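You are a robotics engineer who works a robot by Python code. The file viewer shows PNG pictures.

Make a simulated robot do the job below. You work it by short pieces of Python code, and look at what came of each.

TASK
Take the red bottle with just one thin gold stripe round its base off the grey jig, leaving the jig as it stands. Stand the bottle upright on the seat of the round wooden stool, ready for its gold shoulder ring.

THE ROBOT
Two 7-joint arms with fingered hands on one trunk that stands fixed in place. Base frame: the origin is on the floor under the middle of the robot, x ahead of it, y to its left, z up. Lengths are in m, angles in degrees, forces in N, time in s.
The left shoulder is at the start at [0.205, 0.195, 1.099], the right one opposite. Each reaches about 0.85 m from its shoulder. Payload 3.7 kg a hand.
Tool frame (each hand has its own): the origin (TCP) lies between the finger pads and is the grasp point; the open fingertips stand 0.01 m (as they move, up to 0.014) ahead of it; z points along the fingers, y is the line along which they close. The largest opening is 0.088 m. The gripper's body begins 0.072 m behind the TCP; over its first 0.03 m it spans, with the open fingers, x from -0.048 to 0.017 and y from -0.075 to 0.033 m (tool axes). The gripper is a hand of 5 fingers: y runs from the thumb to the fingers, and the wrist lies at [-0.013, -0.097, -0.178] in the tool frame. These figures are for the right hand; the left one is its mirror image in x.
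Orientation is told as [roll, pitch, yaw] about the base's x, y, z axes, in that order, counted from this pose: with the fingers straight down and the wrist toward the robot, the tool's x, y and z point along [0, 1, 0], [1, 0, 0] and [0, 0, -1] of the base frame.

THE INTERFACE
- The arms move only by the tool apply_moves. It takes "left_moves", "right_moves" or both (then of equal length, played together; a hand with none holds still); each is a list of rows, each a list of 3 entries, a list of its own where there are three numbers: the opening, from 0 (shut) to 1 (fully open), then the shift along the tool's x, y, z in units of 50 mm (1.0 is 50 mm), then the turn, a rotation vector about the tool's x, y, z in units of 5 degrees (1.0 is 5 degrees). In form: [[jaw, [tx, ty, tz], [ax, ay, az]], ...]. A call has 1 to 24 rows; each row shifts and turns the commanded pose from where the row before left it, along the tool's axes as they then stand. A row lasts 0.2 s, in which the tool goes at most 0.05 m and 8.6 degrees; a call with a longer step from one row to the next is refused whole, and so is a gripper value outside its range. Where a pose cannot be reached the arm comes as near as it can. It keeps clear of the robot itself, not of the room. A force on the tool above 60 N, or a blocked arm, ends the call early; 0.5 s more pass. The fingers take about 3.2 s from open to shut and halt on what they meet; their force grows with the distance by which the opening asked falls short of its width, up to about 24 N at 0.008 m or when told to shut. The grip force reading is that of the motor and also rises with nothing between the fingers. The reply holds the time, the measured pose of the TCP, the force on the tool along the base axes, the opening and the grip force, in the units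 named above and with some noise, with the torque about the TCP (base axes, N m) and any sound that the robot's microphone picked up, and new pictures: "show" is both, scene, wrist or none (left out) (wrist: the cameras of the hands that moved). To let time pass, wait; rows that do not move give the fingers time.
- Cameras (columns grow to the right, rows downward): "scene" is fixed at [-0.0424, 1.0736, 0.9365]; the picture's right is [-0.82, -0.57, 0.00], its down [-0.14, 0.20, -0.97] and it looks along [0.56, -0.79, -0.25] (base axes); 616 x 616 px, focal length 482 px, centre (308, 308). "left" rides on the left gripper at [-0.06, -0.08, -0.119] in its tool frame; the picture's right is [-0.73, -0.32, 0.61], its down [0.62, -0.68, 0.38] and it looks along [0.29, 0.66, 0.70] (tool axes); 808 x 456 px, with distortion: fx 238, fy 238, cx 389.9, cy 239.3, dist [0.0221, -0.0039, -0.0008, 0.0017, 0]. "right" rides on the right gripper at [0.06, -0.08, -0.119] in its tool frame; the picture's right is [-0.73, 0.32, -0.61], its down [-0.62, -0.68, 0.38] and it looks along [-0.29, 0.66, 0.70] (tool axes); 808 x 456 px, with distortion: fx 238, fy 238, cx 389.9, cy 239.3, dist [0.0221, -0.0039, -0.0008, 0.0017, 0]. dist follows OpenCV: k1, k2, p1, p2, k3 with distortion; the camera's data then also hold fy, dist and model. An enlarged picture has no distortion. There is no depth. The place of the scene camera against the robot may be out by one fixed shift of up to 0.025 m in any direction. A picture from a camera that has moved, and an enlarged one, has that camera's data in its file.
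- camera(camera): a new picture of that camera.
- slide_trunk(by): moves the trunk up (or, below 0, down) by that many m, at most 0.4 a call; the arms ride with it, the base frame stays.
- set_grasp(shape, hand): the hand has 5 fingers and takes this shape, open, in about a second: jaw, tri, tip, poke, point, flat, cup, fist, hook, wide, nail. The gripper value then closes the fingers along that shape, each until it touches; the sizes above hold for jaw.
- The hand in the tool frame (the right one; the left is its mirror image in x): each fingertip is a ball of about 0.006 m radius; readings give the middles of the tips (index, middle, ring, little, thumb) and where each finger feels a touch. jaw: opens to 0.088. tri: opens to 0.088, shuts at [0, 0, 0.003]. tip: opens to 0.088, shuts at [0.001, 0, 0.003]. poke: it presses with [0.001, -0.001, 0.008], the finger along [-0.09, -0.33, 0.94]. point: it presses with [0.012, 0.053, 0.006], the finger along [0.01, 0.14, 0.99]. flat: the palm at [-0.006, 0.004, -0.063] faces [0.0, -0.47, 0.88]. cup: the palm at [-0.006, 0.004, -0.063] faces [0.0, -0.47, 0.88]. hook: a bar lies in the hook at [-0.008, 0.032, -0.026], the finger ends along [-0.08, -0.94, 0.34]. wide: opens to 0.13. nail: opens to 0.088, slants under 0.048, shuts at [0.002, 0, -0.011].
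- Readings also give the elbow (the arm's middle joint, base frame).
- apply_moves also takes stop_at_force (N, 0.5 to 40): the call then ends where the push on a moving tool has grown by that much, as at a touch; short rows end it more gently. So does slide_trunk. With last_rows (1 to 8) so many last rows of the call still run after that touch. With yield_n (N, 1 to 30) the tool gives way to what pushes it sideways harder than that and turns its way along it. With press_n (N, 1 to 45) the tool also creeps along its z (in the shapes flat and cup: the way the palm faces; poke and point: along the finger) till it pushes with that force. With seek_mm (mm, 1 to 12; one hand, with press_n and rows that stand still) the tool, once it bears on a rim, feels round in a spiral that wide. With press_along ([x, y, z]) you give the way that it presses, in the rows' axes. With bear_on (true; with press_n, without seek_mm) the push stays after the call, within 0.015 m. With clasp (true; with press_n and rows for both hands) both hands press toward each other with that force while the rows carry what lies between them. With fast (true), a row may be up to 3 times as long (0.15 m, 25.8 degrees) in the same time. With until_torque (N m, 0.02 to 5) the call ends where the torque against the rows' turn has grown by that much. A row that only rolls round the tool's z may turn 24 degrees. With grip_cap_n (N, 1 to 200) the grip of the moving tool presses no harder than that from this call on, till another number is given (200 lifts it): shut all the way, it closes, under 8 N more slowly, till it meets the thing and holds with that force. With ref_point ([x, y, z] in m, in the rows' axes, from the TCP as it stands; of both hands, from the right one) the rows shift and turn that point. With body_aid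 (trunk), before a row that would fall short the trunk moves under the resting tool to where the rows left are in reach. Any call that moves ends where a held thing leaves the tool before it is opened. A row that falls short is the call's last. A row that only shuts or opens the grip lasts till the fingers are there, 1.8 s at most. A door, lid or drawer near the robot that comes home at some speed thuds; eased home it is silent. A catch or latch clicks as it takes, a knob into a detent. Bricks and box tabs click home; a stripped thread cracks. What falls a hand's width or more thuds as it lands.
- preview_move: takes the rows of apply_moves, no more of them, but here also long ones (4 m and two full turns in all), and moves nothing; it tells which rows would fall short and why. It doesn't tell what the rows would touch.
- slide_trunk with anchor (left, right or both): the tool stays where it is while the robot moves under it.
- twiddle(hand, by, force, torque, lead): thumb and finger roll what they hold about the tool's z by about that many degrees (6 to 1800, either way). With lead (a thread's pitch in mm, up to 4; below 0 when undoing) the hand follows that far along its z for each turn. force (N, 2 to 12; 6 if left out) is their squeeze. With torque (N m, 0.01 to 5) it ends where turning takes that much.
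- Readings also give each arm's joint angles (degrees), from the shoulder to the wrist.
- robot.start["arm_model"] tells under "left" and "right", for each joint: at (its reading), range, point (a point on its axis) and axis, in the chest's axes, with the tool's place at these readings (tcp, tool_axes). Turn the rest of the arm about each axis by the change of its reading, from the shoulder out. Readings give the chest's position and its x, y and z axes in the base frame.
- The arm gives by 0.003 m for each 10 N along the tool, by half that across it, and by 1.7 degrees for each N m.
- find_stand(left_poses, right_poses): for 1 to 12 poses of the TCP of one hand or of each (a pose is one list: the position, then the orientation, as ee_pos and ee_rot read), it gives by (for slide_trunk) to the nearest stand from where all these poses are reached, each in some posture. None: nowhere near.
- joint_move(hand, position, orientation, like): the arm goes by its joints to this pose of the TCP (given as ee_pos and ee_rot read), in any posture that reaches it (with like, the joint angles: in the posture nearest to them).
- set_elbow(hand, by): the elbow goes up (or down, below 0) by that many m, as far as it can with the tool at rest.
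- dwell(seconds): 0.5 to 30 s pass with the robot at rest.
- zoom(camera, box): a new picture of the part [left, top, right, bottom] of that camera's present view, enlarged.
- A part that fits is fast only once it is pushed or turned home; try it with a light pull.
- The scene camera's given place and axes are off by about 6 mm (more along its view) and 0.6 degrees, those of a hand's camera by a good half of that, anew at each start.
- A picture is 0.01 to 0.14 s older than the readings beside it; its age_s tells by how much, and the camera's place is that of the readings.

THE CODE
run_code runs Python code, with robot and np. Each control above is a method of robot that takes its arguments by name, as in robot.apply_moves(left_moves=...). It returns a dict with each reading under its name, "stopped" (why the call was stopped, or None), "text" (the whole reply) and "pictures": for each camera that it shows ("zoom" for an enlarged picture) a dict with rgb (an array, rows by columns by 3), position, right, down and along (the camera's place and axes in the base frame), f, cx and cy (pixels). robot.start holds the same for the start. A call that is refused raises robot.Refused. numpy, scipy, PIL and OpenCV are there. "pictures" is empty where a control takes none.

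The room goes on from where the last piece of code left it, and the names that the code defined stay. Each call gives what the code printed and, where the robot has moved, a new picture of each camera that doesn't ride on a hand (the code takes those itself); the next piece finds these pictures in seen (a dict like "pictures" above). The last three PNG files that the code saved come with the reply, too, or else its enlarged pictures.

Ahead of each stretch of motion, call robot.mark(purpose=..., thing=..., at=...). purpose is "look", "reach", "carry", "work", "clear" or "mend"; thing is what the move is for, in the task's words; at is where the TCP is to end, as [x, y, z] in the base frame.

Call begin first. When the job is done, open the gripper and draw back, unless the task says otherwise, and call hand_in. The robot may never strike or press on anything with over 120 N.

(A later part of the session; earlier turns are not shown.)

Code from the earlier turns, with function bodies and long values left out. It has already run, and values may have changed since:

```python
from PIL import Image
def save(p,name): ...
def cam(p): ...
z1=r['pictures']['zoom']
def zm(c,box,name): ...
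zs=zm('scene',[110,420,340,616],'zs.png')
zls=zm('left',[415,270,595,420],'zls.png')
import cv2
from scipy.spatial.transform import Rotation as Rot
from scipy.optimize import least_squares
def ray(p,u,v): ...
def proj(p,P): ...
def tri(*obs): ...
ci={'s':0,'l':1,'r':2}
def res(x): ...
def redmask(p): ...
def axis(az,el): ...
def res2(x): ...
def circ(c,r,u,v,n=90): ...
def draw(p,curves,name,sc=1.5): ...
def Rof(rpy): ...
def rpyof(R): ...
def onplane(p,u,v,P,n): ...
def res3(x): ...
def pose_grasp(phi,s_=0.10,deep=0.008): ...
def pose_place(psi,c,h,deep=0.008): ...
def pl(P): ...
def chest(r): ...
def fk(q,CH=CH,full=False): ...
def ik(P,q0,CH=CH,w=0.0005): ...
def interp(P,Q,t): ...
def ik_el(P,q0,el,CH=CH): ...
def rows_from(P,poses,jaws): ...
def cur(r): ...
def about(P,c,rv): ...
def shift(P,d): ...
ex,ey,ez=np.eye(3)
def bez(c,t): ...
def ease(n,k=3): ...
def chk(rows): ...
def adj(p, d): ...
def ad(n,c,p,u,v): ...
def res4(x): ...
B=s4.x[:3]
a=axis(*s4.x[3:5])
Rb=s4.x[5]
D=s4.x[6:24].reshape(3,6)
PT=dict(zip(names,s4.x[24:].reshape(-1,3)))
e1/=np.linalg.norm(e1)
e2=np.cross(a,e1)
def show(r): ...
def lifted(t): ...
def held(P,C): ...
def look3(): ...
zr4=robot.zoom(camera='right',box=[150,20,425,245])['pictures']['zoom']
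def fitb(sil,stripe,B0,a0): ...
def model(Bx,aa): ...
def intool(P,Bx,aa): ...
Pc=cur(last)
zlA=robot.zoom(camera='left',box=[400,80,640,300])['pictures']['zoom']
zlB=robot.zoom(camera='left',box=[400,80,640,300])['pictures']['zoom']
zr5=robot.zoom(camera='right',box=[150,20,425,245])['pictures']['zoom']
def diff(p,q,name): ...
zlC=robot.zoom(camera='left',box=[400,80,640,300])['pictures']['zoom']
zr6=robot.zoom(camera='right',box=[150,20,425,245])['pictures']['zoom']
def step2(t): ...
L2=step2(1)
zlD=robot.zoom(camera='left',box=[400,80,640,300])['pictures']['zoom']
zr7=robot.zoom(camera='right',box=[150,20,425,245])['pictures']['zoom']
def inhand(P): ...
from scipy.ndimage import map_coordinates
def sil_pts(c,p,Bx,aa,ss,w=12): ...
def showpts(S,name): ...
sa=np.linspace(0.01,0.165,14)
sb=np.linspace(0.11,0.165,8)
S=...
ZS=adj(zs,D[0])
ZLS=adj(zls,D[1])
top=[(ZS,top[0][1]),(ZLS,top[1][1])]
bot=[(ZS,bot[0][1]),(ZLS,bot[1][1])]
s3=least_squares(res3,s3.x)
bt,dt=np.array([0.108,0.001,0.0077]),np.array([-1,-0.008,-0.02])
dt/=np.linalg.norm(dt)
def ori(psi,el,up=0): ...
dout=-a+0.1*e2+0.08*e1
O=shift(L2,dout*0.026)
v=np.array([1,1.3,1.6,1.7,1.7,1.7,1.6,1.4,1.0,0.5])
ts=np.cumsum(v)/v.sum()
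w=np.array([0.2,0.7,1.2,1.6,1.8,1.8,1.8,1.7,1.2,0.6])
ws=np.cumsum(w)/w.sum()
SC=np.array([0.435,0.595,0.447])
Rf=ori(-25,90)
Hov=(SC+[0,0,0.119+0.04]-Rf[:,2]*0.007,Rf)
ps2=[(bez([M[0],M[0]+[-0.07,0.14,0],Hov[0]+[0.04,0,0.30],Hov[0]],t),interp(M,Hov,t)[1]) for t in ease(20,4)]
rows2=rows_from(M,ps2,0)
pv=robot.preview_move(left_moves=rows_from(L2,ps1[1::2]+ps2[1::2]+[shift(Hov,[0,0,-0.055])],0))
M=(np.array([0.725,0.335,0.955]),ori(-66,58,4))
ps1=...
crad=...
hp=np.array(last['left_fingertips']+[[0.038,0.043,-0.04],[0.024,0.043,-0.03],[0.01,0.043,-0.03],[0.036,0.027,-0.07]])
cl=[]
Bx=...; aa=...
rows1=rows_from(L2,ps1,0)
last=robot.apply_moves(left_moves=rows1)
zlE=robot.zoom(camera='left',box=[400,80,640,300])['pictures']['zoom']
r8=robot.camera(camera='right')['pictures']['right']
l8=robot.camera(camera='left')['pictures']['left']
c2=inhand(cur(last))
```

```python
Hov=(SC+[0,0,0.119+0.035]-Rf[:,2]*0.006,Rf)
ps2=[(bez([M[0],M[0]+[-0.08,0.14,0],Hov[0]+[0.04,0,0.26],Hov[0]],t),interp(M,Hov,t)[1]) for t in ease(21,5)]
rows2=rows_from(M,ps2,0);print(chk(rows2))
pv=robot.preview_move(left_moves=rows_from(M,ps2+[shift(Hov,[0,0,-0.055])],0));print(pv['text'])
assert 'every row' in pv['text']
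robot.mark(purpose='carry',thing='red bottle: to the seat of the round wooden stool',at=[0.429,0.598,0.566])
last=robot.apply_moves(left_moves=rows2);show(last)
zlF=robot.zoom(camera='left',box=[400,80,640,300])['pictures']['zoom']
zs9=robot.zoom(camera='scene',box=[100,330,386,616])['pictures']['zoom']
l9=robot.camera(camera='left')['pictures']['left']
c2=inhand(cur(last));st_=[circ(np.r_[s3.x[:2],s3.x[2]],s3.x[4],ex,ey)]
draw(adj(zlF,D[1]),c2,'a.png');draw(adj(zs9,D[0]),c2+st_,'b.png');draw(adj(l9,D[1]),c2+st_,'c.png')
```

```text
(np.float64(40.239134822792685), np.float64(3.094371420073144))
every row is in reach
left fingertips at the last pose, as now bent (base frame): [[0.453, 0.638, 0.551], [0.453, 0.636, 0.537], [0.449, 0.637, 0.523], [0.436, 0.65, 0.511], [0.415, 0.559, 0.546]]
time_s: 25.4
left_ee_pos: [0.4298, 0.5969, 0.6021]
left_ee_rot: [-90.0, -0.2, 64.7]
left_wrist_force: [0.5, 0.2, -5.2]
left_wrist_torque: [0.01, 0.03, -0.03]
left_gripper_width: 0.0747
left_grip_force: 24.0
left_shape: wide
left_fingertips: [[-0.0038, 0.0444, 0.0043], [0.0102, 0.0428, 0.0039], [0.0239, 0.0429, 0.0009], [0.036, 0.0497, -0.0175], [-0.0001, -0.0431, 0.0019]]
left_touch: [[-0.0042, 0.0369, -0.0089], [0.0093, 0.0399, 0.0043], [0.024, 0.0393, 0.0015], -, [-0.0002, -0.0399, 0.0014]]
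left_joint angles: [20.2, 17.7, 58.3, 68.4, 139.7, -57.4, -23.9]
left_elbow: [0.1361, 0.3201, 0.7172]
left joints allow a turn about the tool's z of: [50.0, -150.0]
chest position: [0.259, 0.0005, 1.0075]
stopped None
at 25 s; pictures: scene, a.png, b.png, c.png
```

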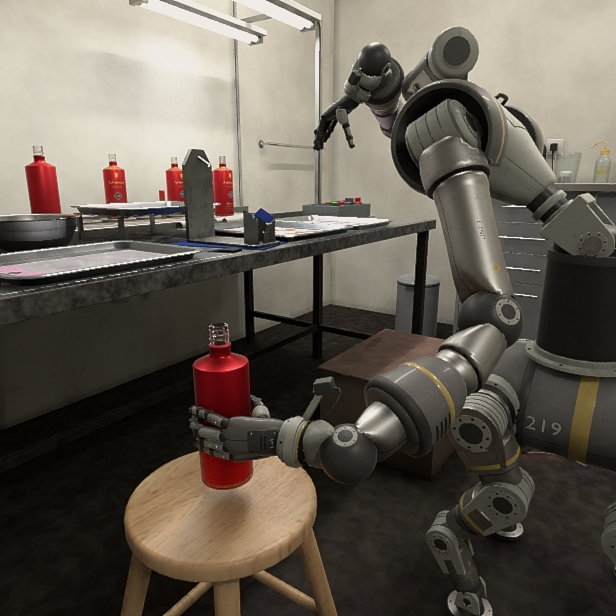

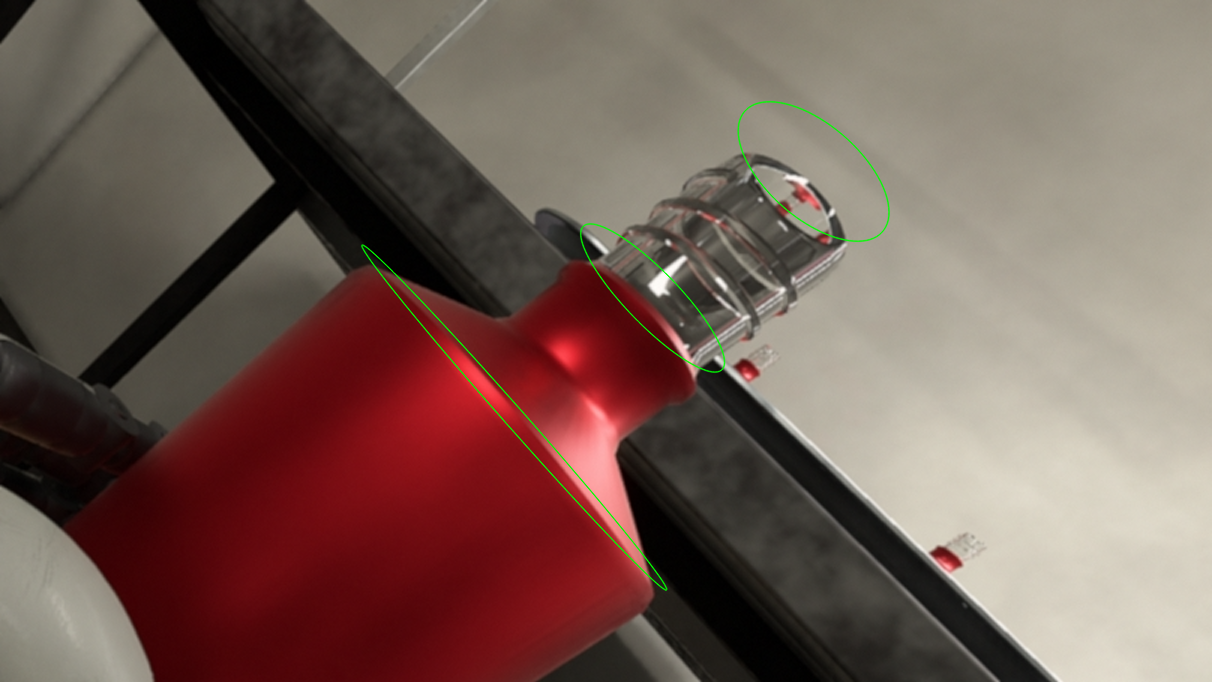

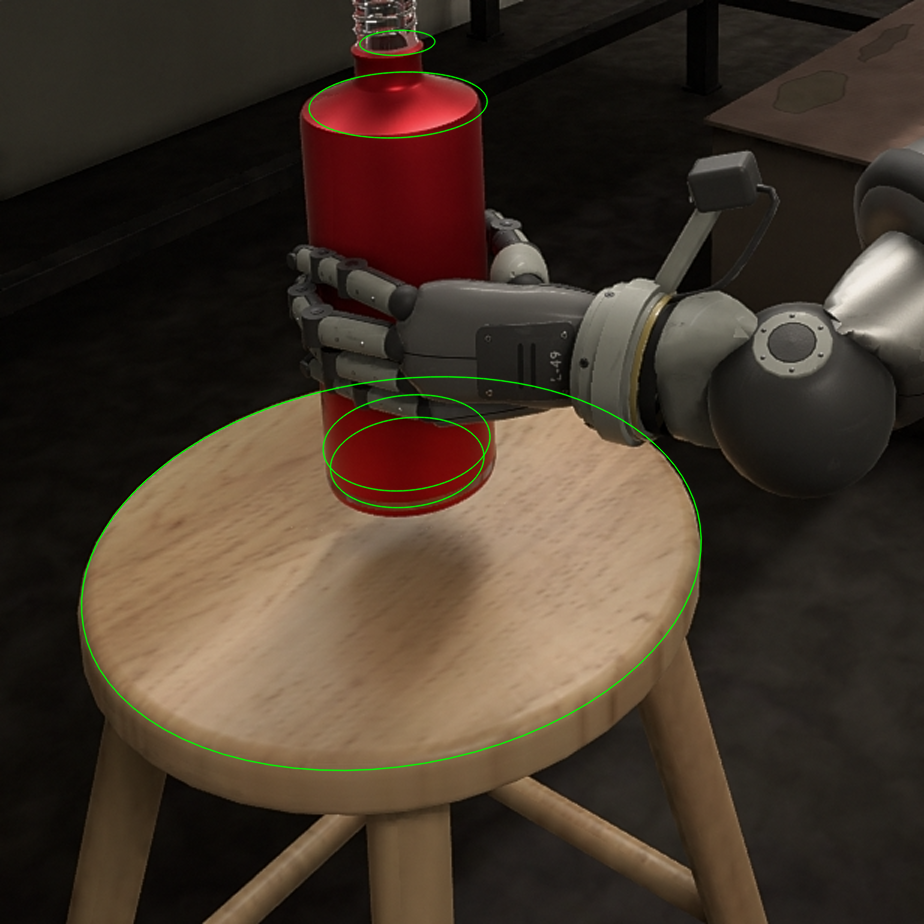

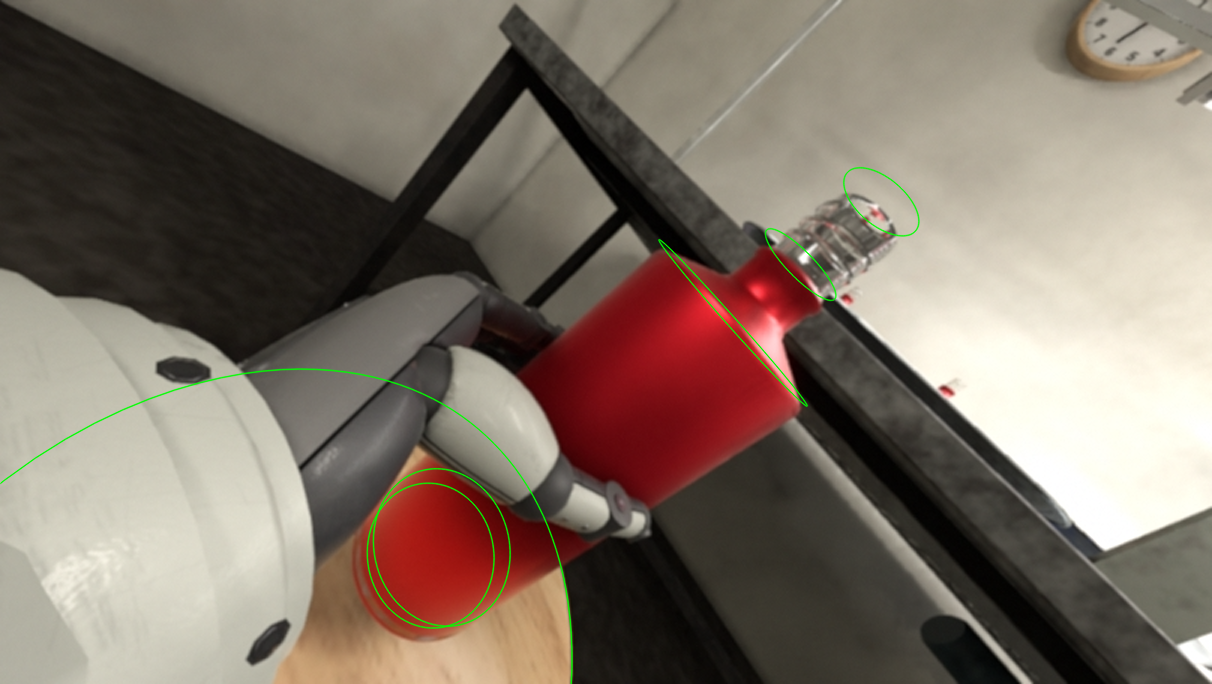

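```python
P=cur(last)
Bx,aa=fitb([('s',zs9,[(302,140),(309,230),(324,420),(327,465),(482,125),(486,205),(495,430)]),('l',l9,[(560,336),(645,260),(670,497),(785,425),(500,604),(560,568)])],
 [('s',zs9,[(400,499),(440,494),(360,494)])],P[0]+P[1]@bt,P[1]@dt)
print(Bx,aa,'tilt',np.degrees(np.arccos(aa[2])));intool(P,Bx,aa)
assert np.degrees(np.arccos(aa[2]))<3
ds=np.cumsum([0.005]*5+[0.003]*9)
rows=rows_from(Hov,[shift(Hov,[0,0,-d]) for d in ds],0)
robot.mark(purpose='carry',thing='red bottle: stand it upright on the seat of the round wooden stool',at=[0.43,0.597,0.567])
last=robot.apply_moves(left_moves=rows,stop_at_force=4.5);show(last)
zs10=robot.zoom(camera='scene',box=[90,310,396,616])['pictures']['zoom'];draw(zs10,[],'b.png')
l10=robot.camera(camera='left')['pictures']['left'];draw(l10,[],'c.png')
```

```text
cost 11.252507715566814
[0.4352743  0.59402127 0.48872248] [ 0.01680274 -0.00288966  0.99985465] tilt 0.976906144364982
stripe c [ 0.1134 -0.0007  0.0062] axis [-1.     0.008  0.016] at x=0 [0.     0.0003 0.008 ]
time_s: 28.0
left_ee_pos: [0.4286, 0.5989, 0.5681]
left_ee_rot: [-89.9, -0.2, 64.7]
left_wrist_force: [-1.1, 0.1, -2.7]
left_wrist_torque: [0.0, 0.06, 0.0]
left_gripper_width: 0.0775
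left_grip_force: 24.3
left_shape: wide
left_fingertips: [[-0.0038, 0.0444, 0.0043], [0.0102, 0.0428, 0.0039], [0.0237, 0.0427, 0.0009], [0.036, 0.0497, -0.0175], [-0.0016, -0.0416, 0.0021]]
left_touch: [[-0.0049, 0.0376, -0.0075], [0.0106, 0.0404, 0.0036], [0.023, 0.0393, 0.0007], -, [-0.0006, -0.0393, 0.0006]]
left_joint angles: [24.6, 19.2, 58.1, 58.2, 139.2, -62.5, -29.1]
left_elbow: [0.1565, 0.3283, 0.7091]
left joints allow a turn about the tool's z of: [30.0, -130.0]
chest position: [0.2588, 0.0003, 1.0076]
stopped in row 10 (left hand): the force on the tool changed by as much as was asked; the commanded pose now lies on the row's line, as far along as the tool got
stopped stopped in row 10 (left hand): the force on the tool changed by as much as was asked; the commanded pose now lies on the row's line, as far along as the tool got
at 28 s; pictures: scene, b.png, c.png
```

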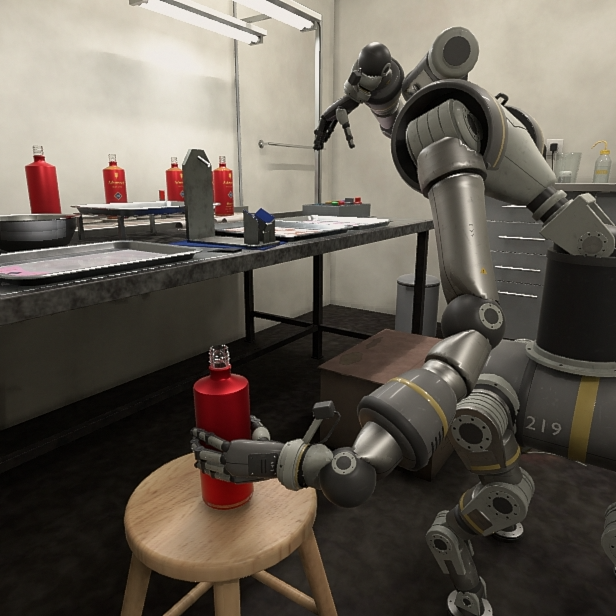

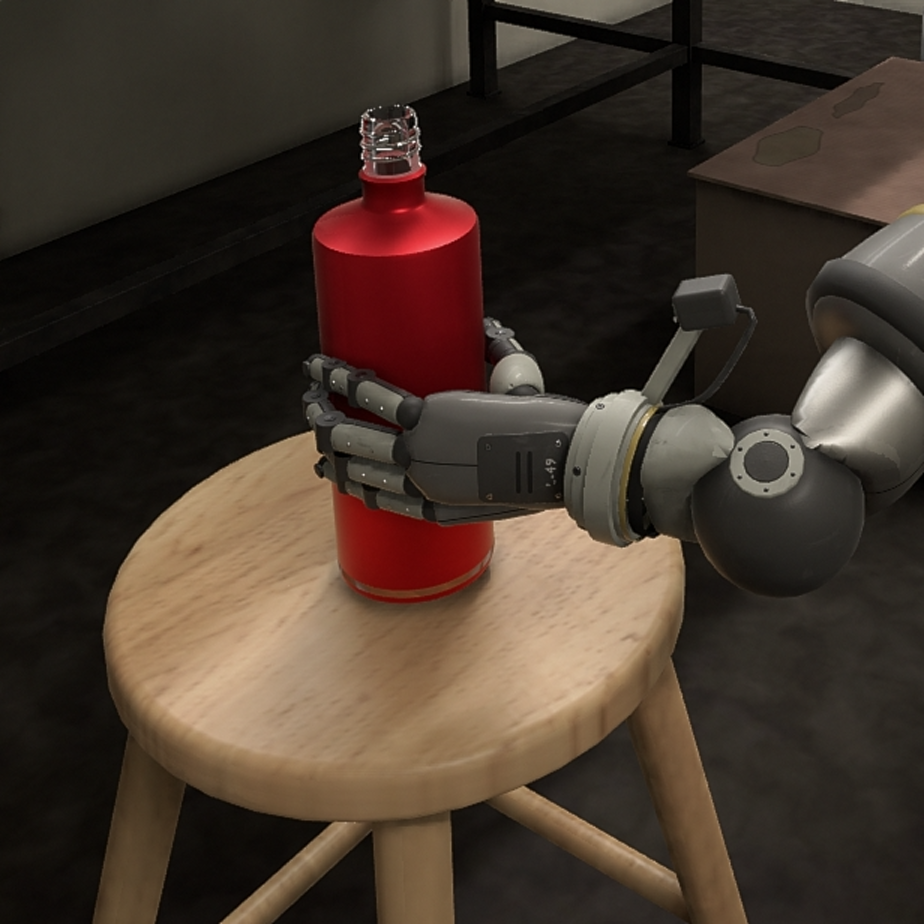

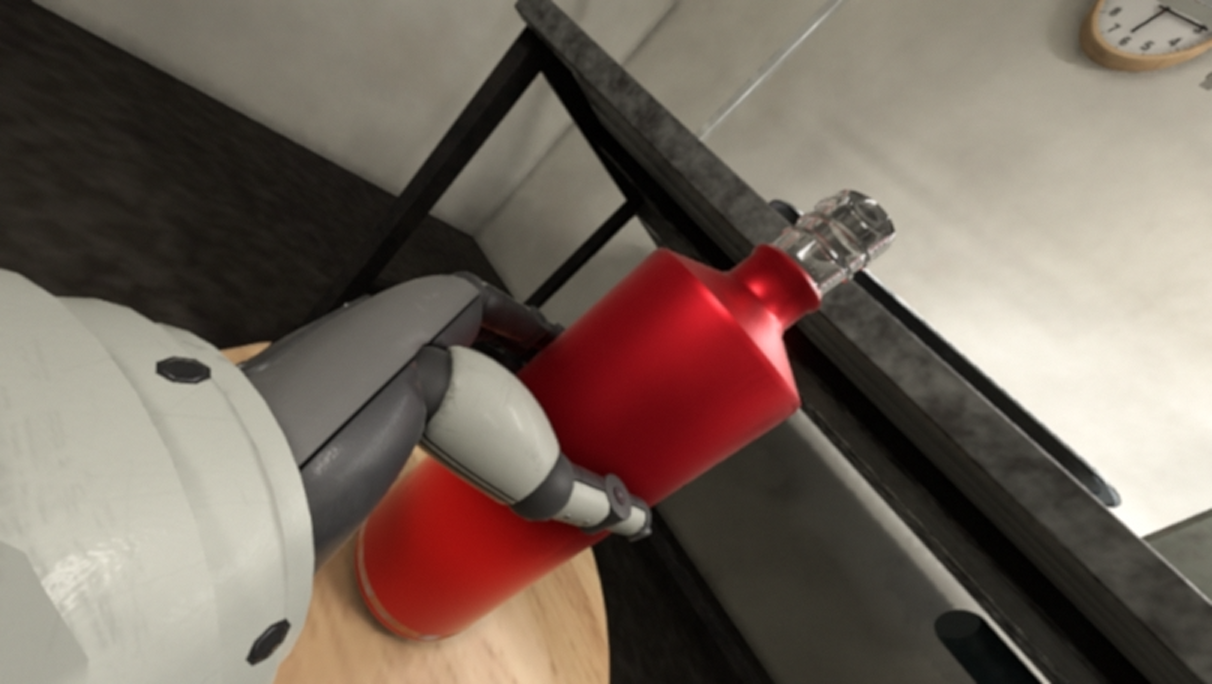

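```python
P=cur(last);zt=P[1][:,2]
ps=[shift(P,-zt*b_+ez*u_) for b_,u_ in[(0.01,0),(0.028,0.004),(0.052,0.014),(0.076,0.032),(0.097,0.055),(0.11,0.075),(0.115,0.085)]]
back=rows_from(P,ps,[0.9,0.95,1,1,1,1,1])
pv=robot.preview_move(left_moves=back);print(pv['text']);assert 'every row' in pv['text']
robot.mark(purpose='clear',thing='red bottle on the stool',at=[round(float(v),3) for v in ps[-1][0]])
last=robot.apply_moves(left_moves=[[0.85,[0,0,0],[0,0,0]]]);show(last)
if last['left_gripper_width']>0.098:
    last=robot.apply_moves(left_moves=back);show(last)
zs11=robot.zoom(camera='scene',box=[90,310,396,616])['pictures']['zoom']
l11=robot.camera(camera='left')['pictures']['left']
c2=model(np.array([0.4345,0.596,0.455]),ez)
draw(adj(zs11,D[0]),c2,'a.png');draw(l11,[],'b.png')
z12=robot.zoom(camera='scene',box=[170,130,300,260])['pictures']['zoom'];diff(z1,z12,'c.png')
```

```text
every row is in reach
left fingertips at the last pose, as now bent (base frame): [[0.349, 0.686, 0.657], [0.348, 0.684, 0.643], [0.346, 0.685, 0.63], [0.332, 0.698, 0.617], [0.311, 0.608, 0.654]]
time_s: 30.2
left_ee_pos: [0.4304, 0.5984, 0.5684]
left_ee_rot: [-89.9, -0.1, 64.7]
left_wrist_force: [0.2, 0.1, -0.4]
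left_mean force: [-0.32, 0.25, -0.45]
left_wrist_torque: [-0.02, 0.0, -0.04]
left_gripper_width: 0.1102
left_grip_force: 0.1
left_shape: wide
left_fingertips: [[-0.0048, 0.0609, -0.0053], [0.0093, 0.0608, -0.0034], [0.0227, 0.0618, -0.0059], [0.0355, 0.0582, -0.0247], [0.0002, -0.0621, -0.0051]]
left_joint angles: [24.8, 19.2, 58.0, 58.1, 139.2, -62.5, -29.1]
left_elbow: [0.1587, 0.329, 0.7095]
left joints allow a turn about the tool's z of: [30.0, -130.0]
chest position: [0.2588, 0.0001, 1.0076]
stopped None
time_s: 32.1
left_ee_pos: [0.3279, 0.6477, 0.654]
left_ee_rot: [-89.9, -0.2, 65.1]
left_wrist_force: [-0.9, 0.6, 0.6]
left_wrist_torque: [-0.01, 0.02, -0.01]
left_gripper_width: 0.1296
left_grip_force: 0.1
left_shape: wide
left_fingertips: [[-0.0048, 0.0711, -0.0138], [0.0088, 0.0718, -0.0115], [0.0222, 0.0721, -0.0133], [0.0383, 0.0653, -0.0309], [0.0002, -0.0702, -0.014]]
left_joint angles: [12.7, 22.1, 70.5, 61.0, 140.6, -69.9, -18.1]
left_elbow: [0.1003, 0.3455, 0.7484]
left joints allow a turn about the tool's z of: [40.0, -130.0]
chest position: [0.2586, 0.0001, 1.0079]
stopped None
at 32 s; pictures: scene, a.png, b.png, c.png
```

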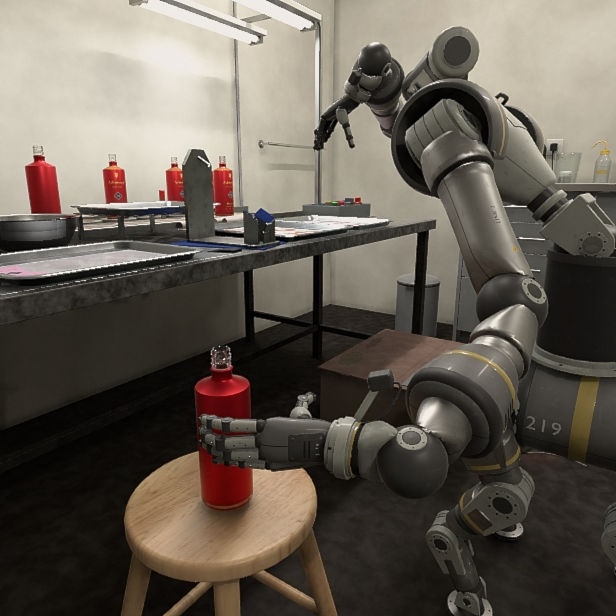

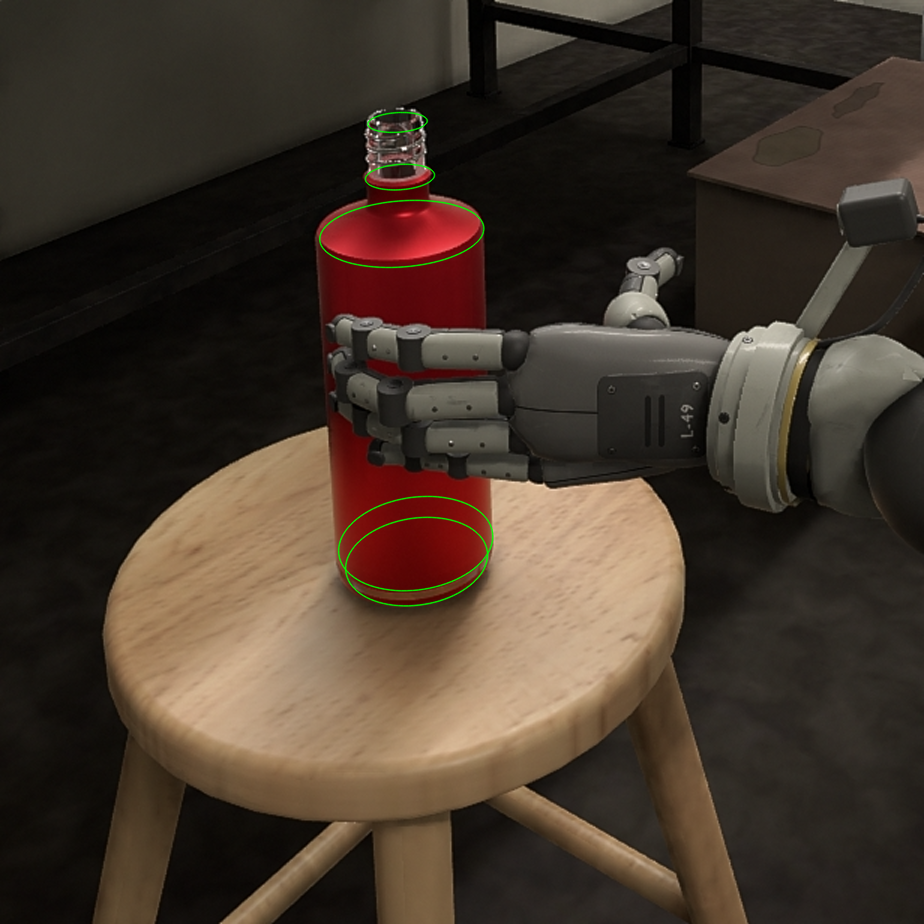

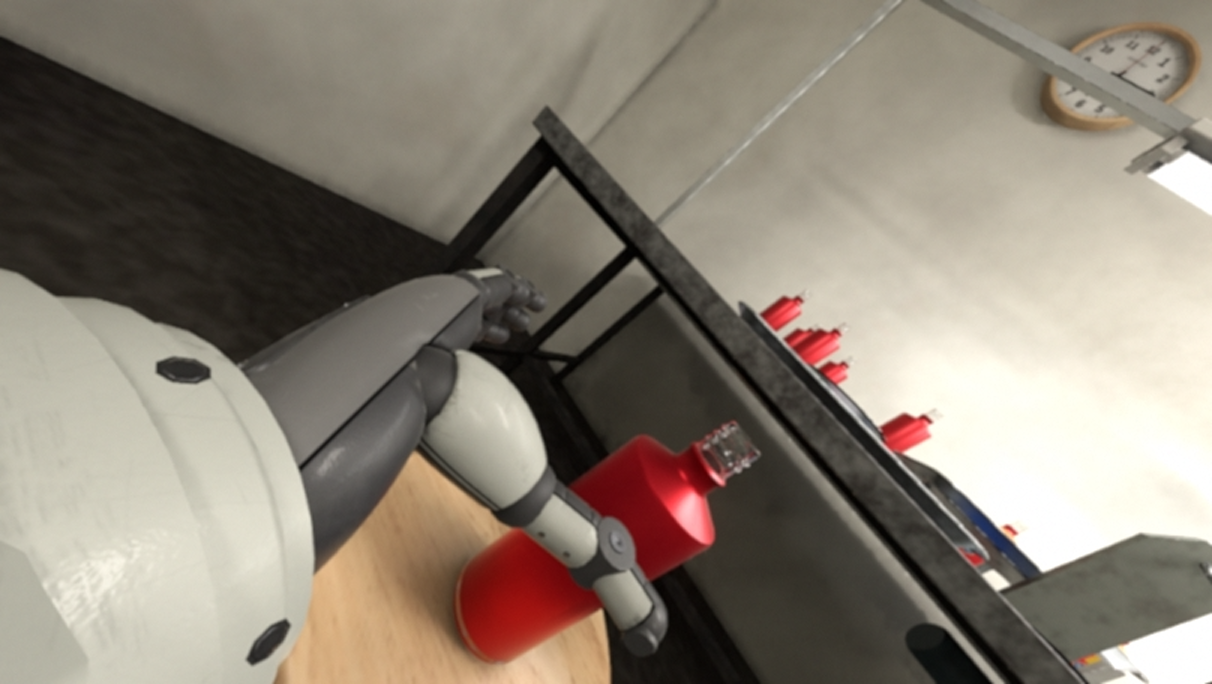

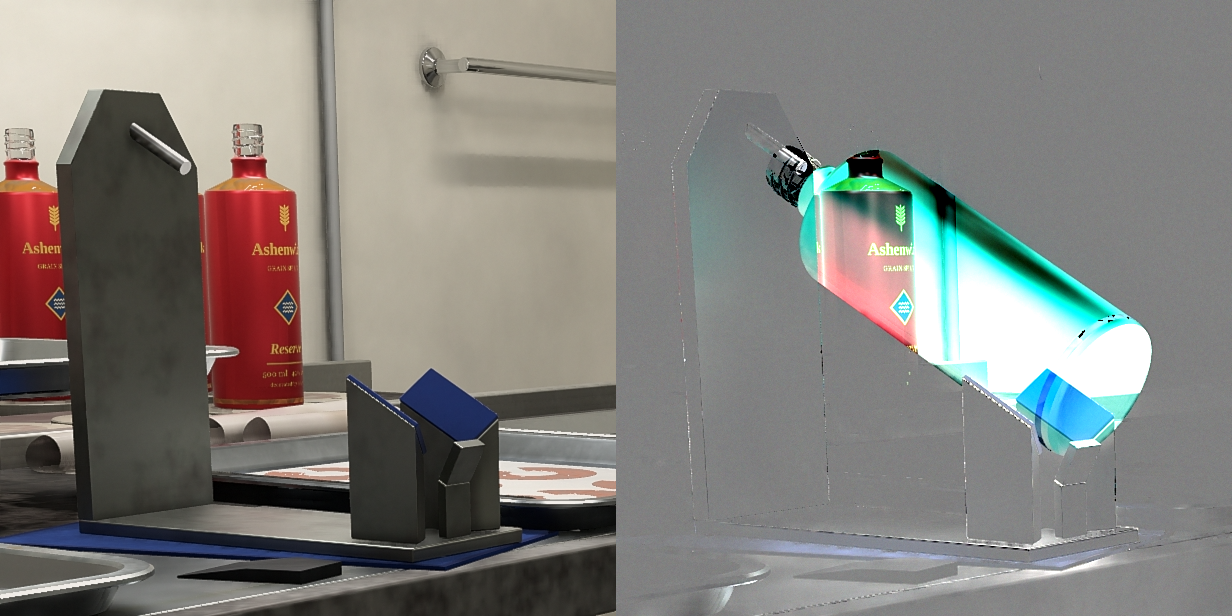

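Request:
hand_in()

```text
Handed in.
```

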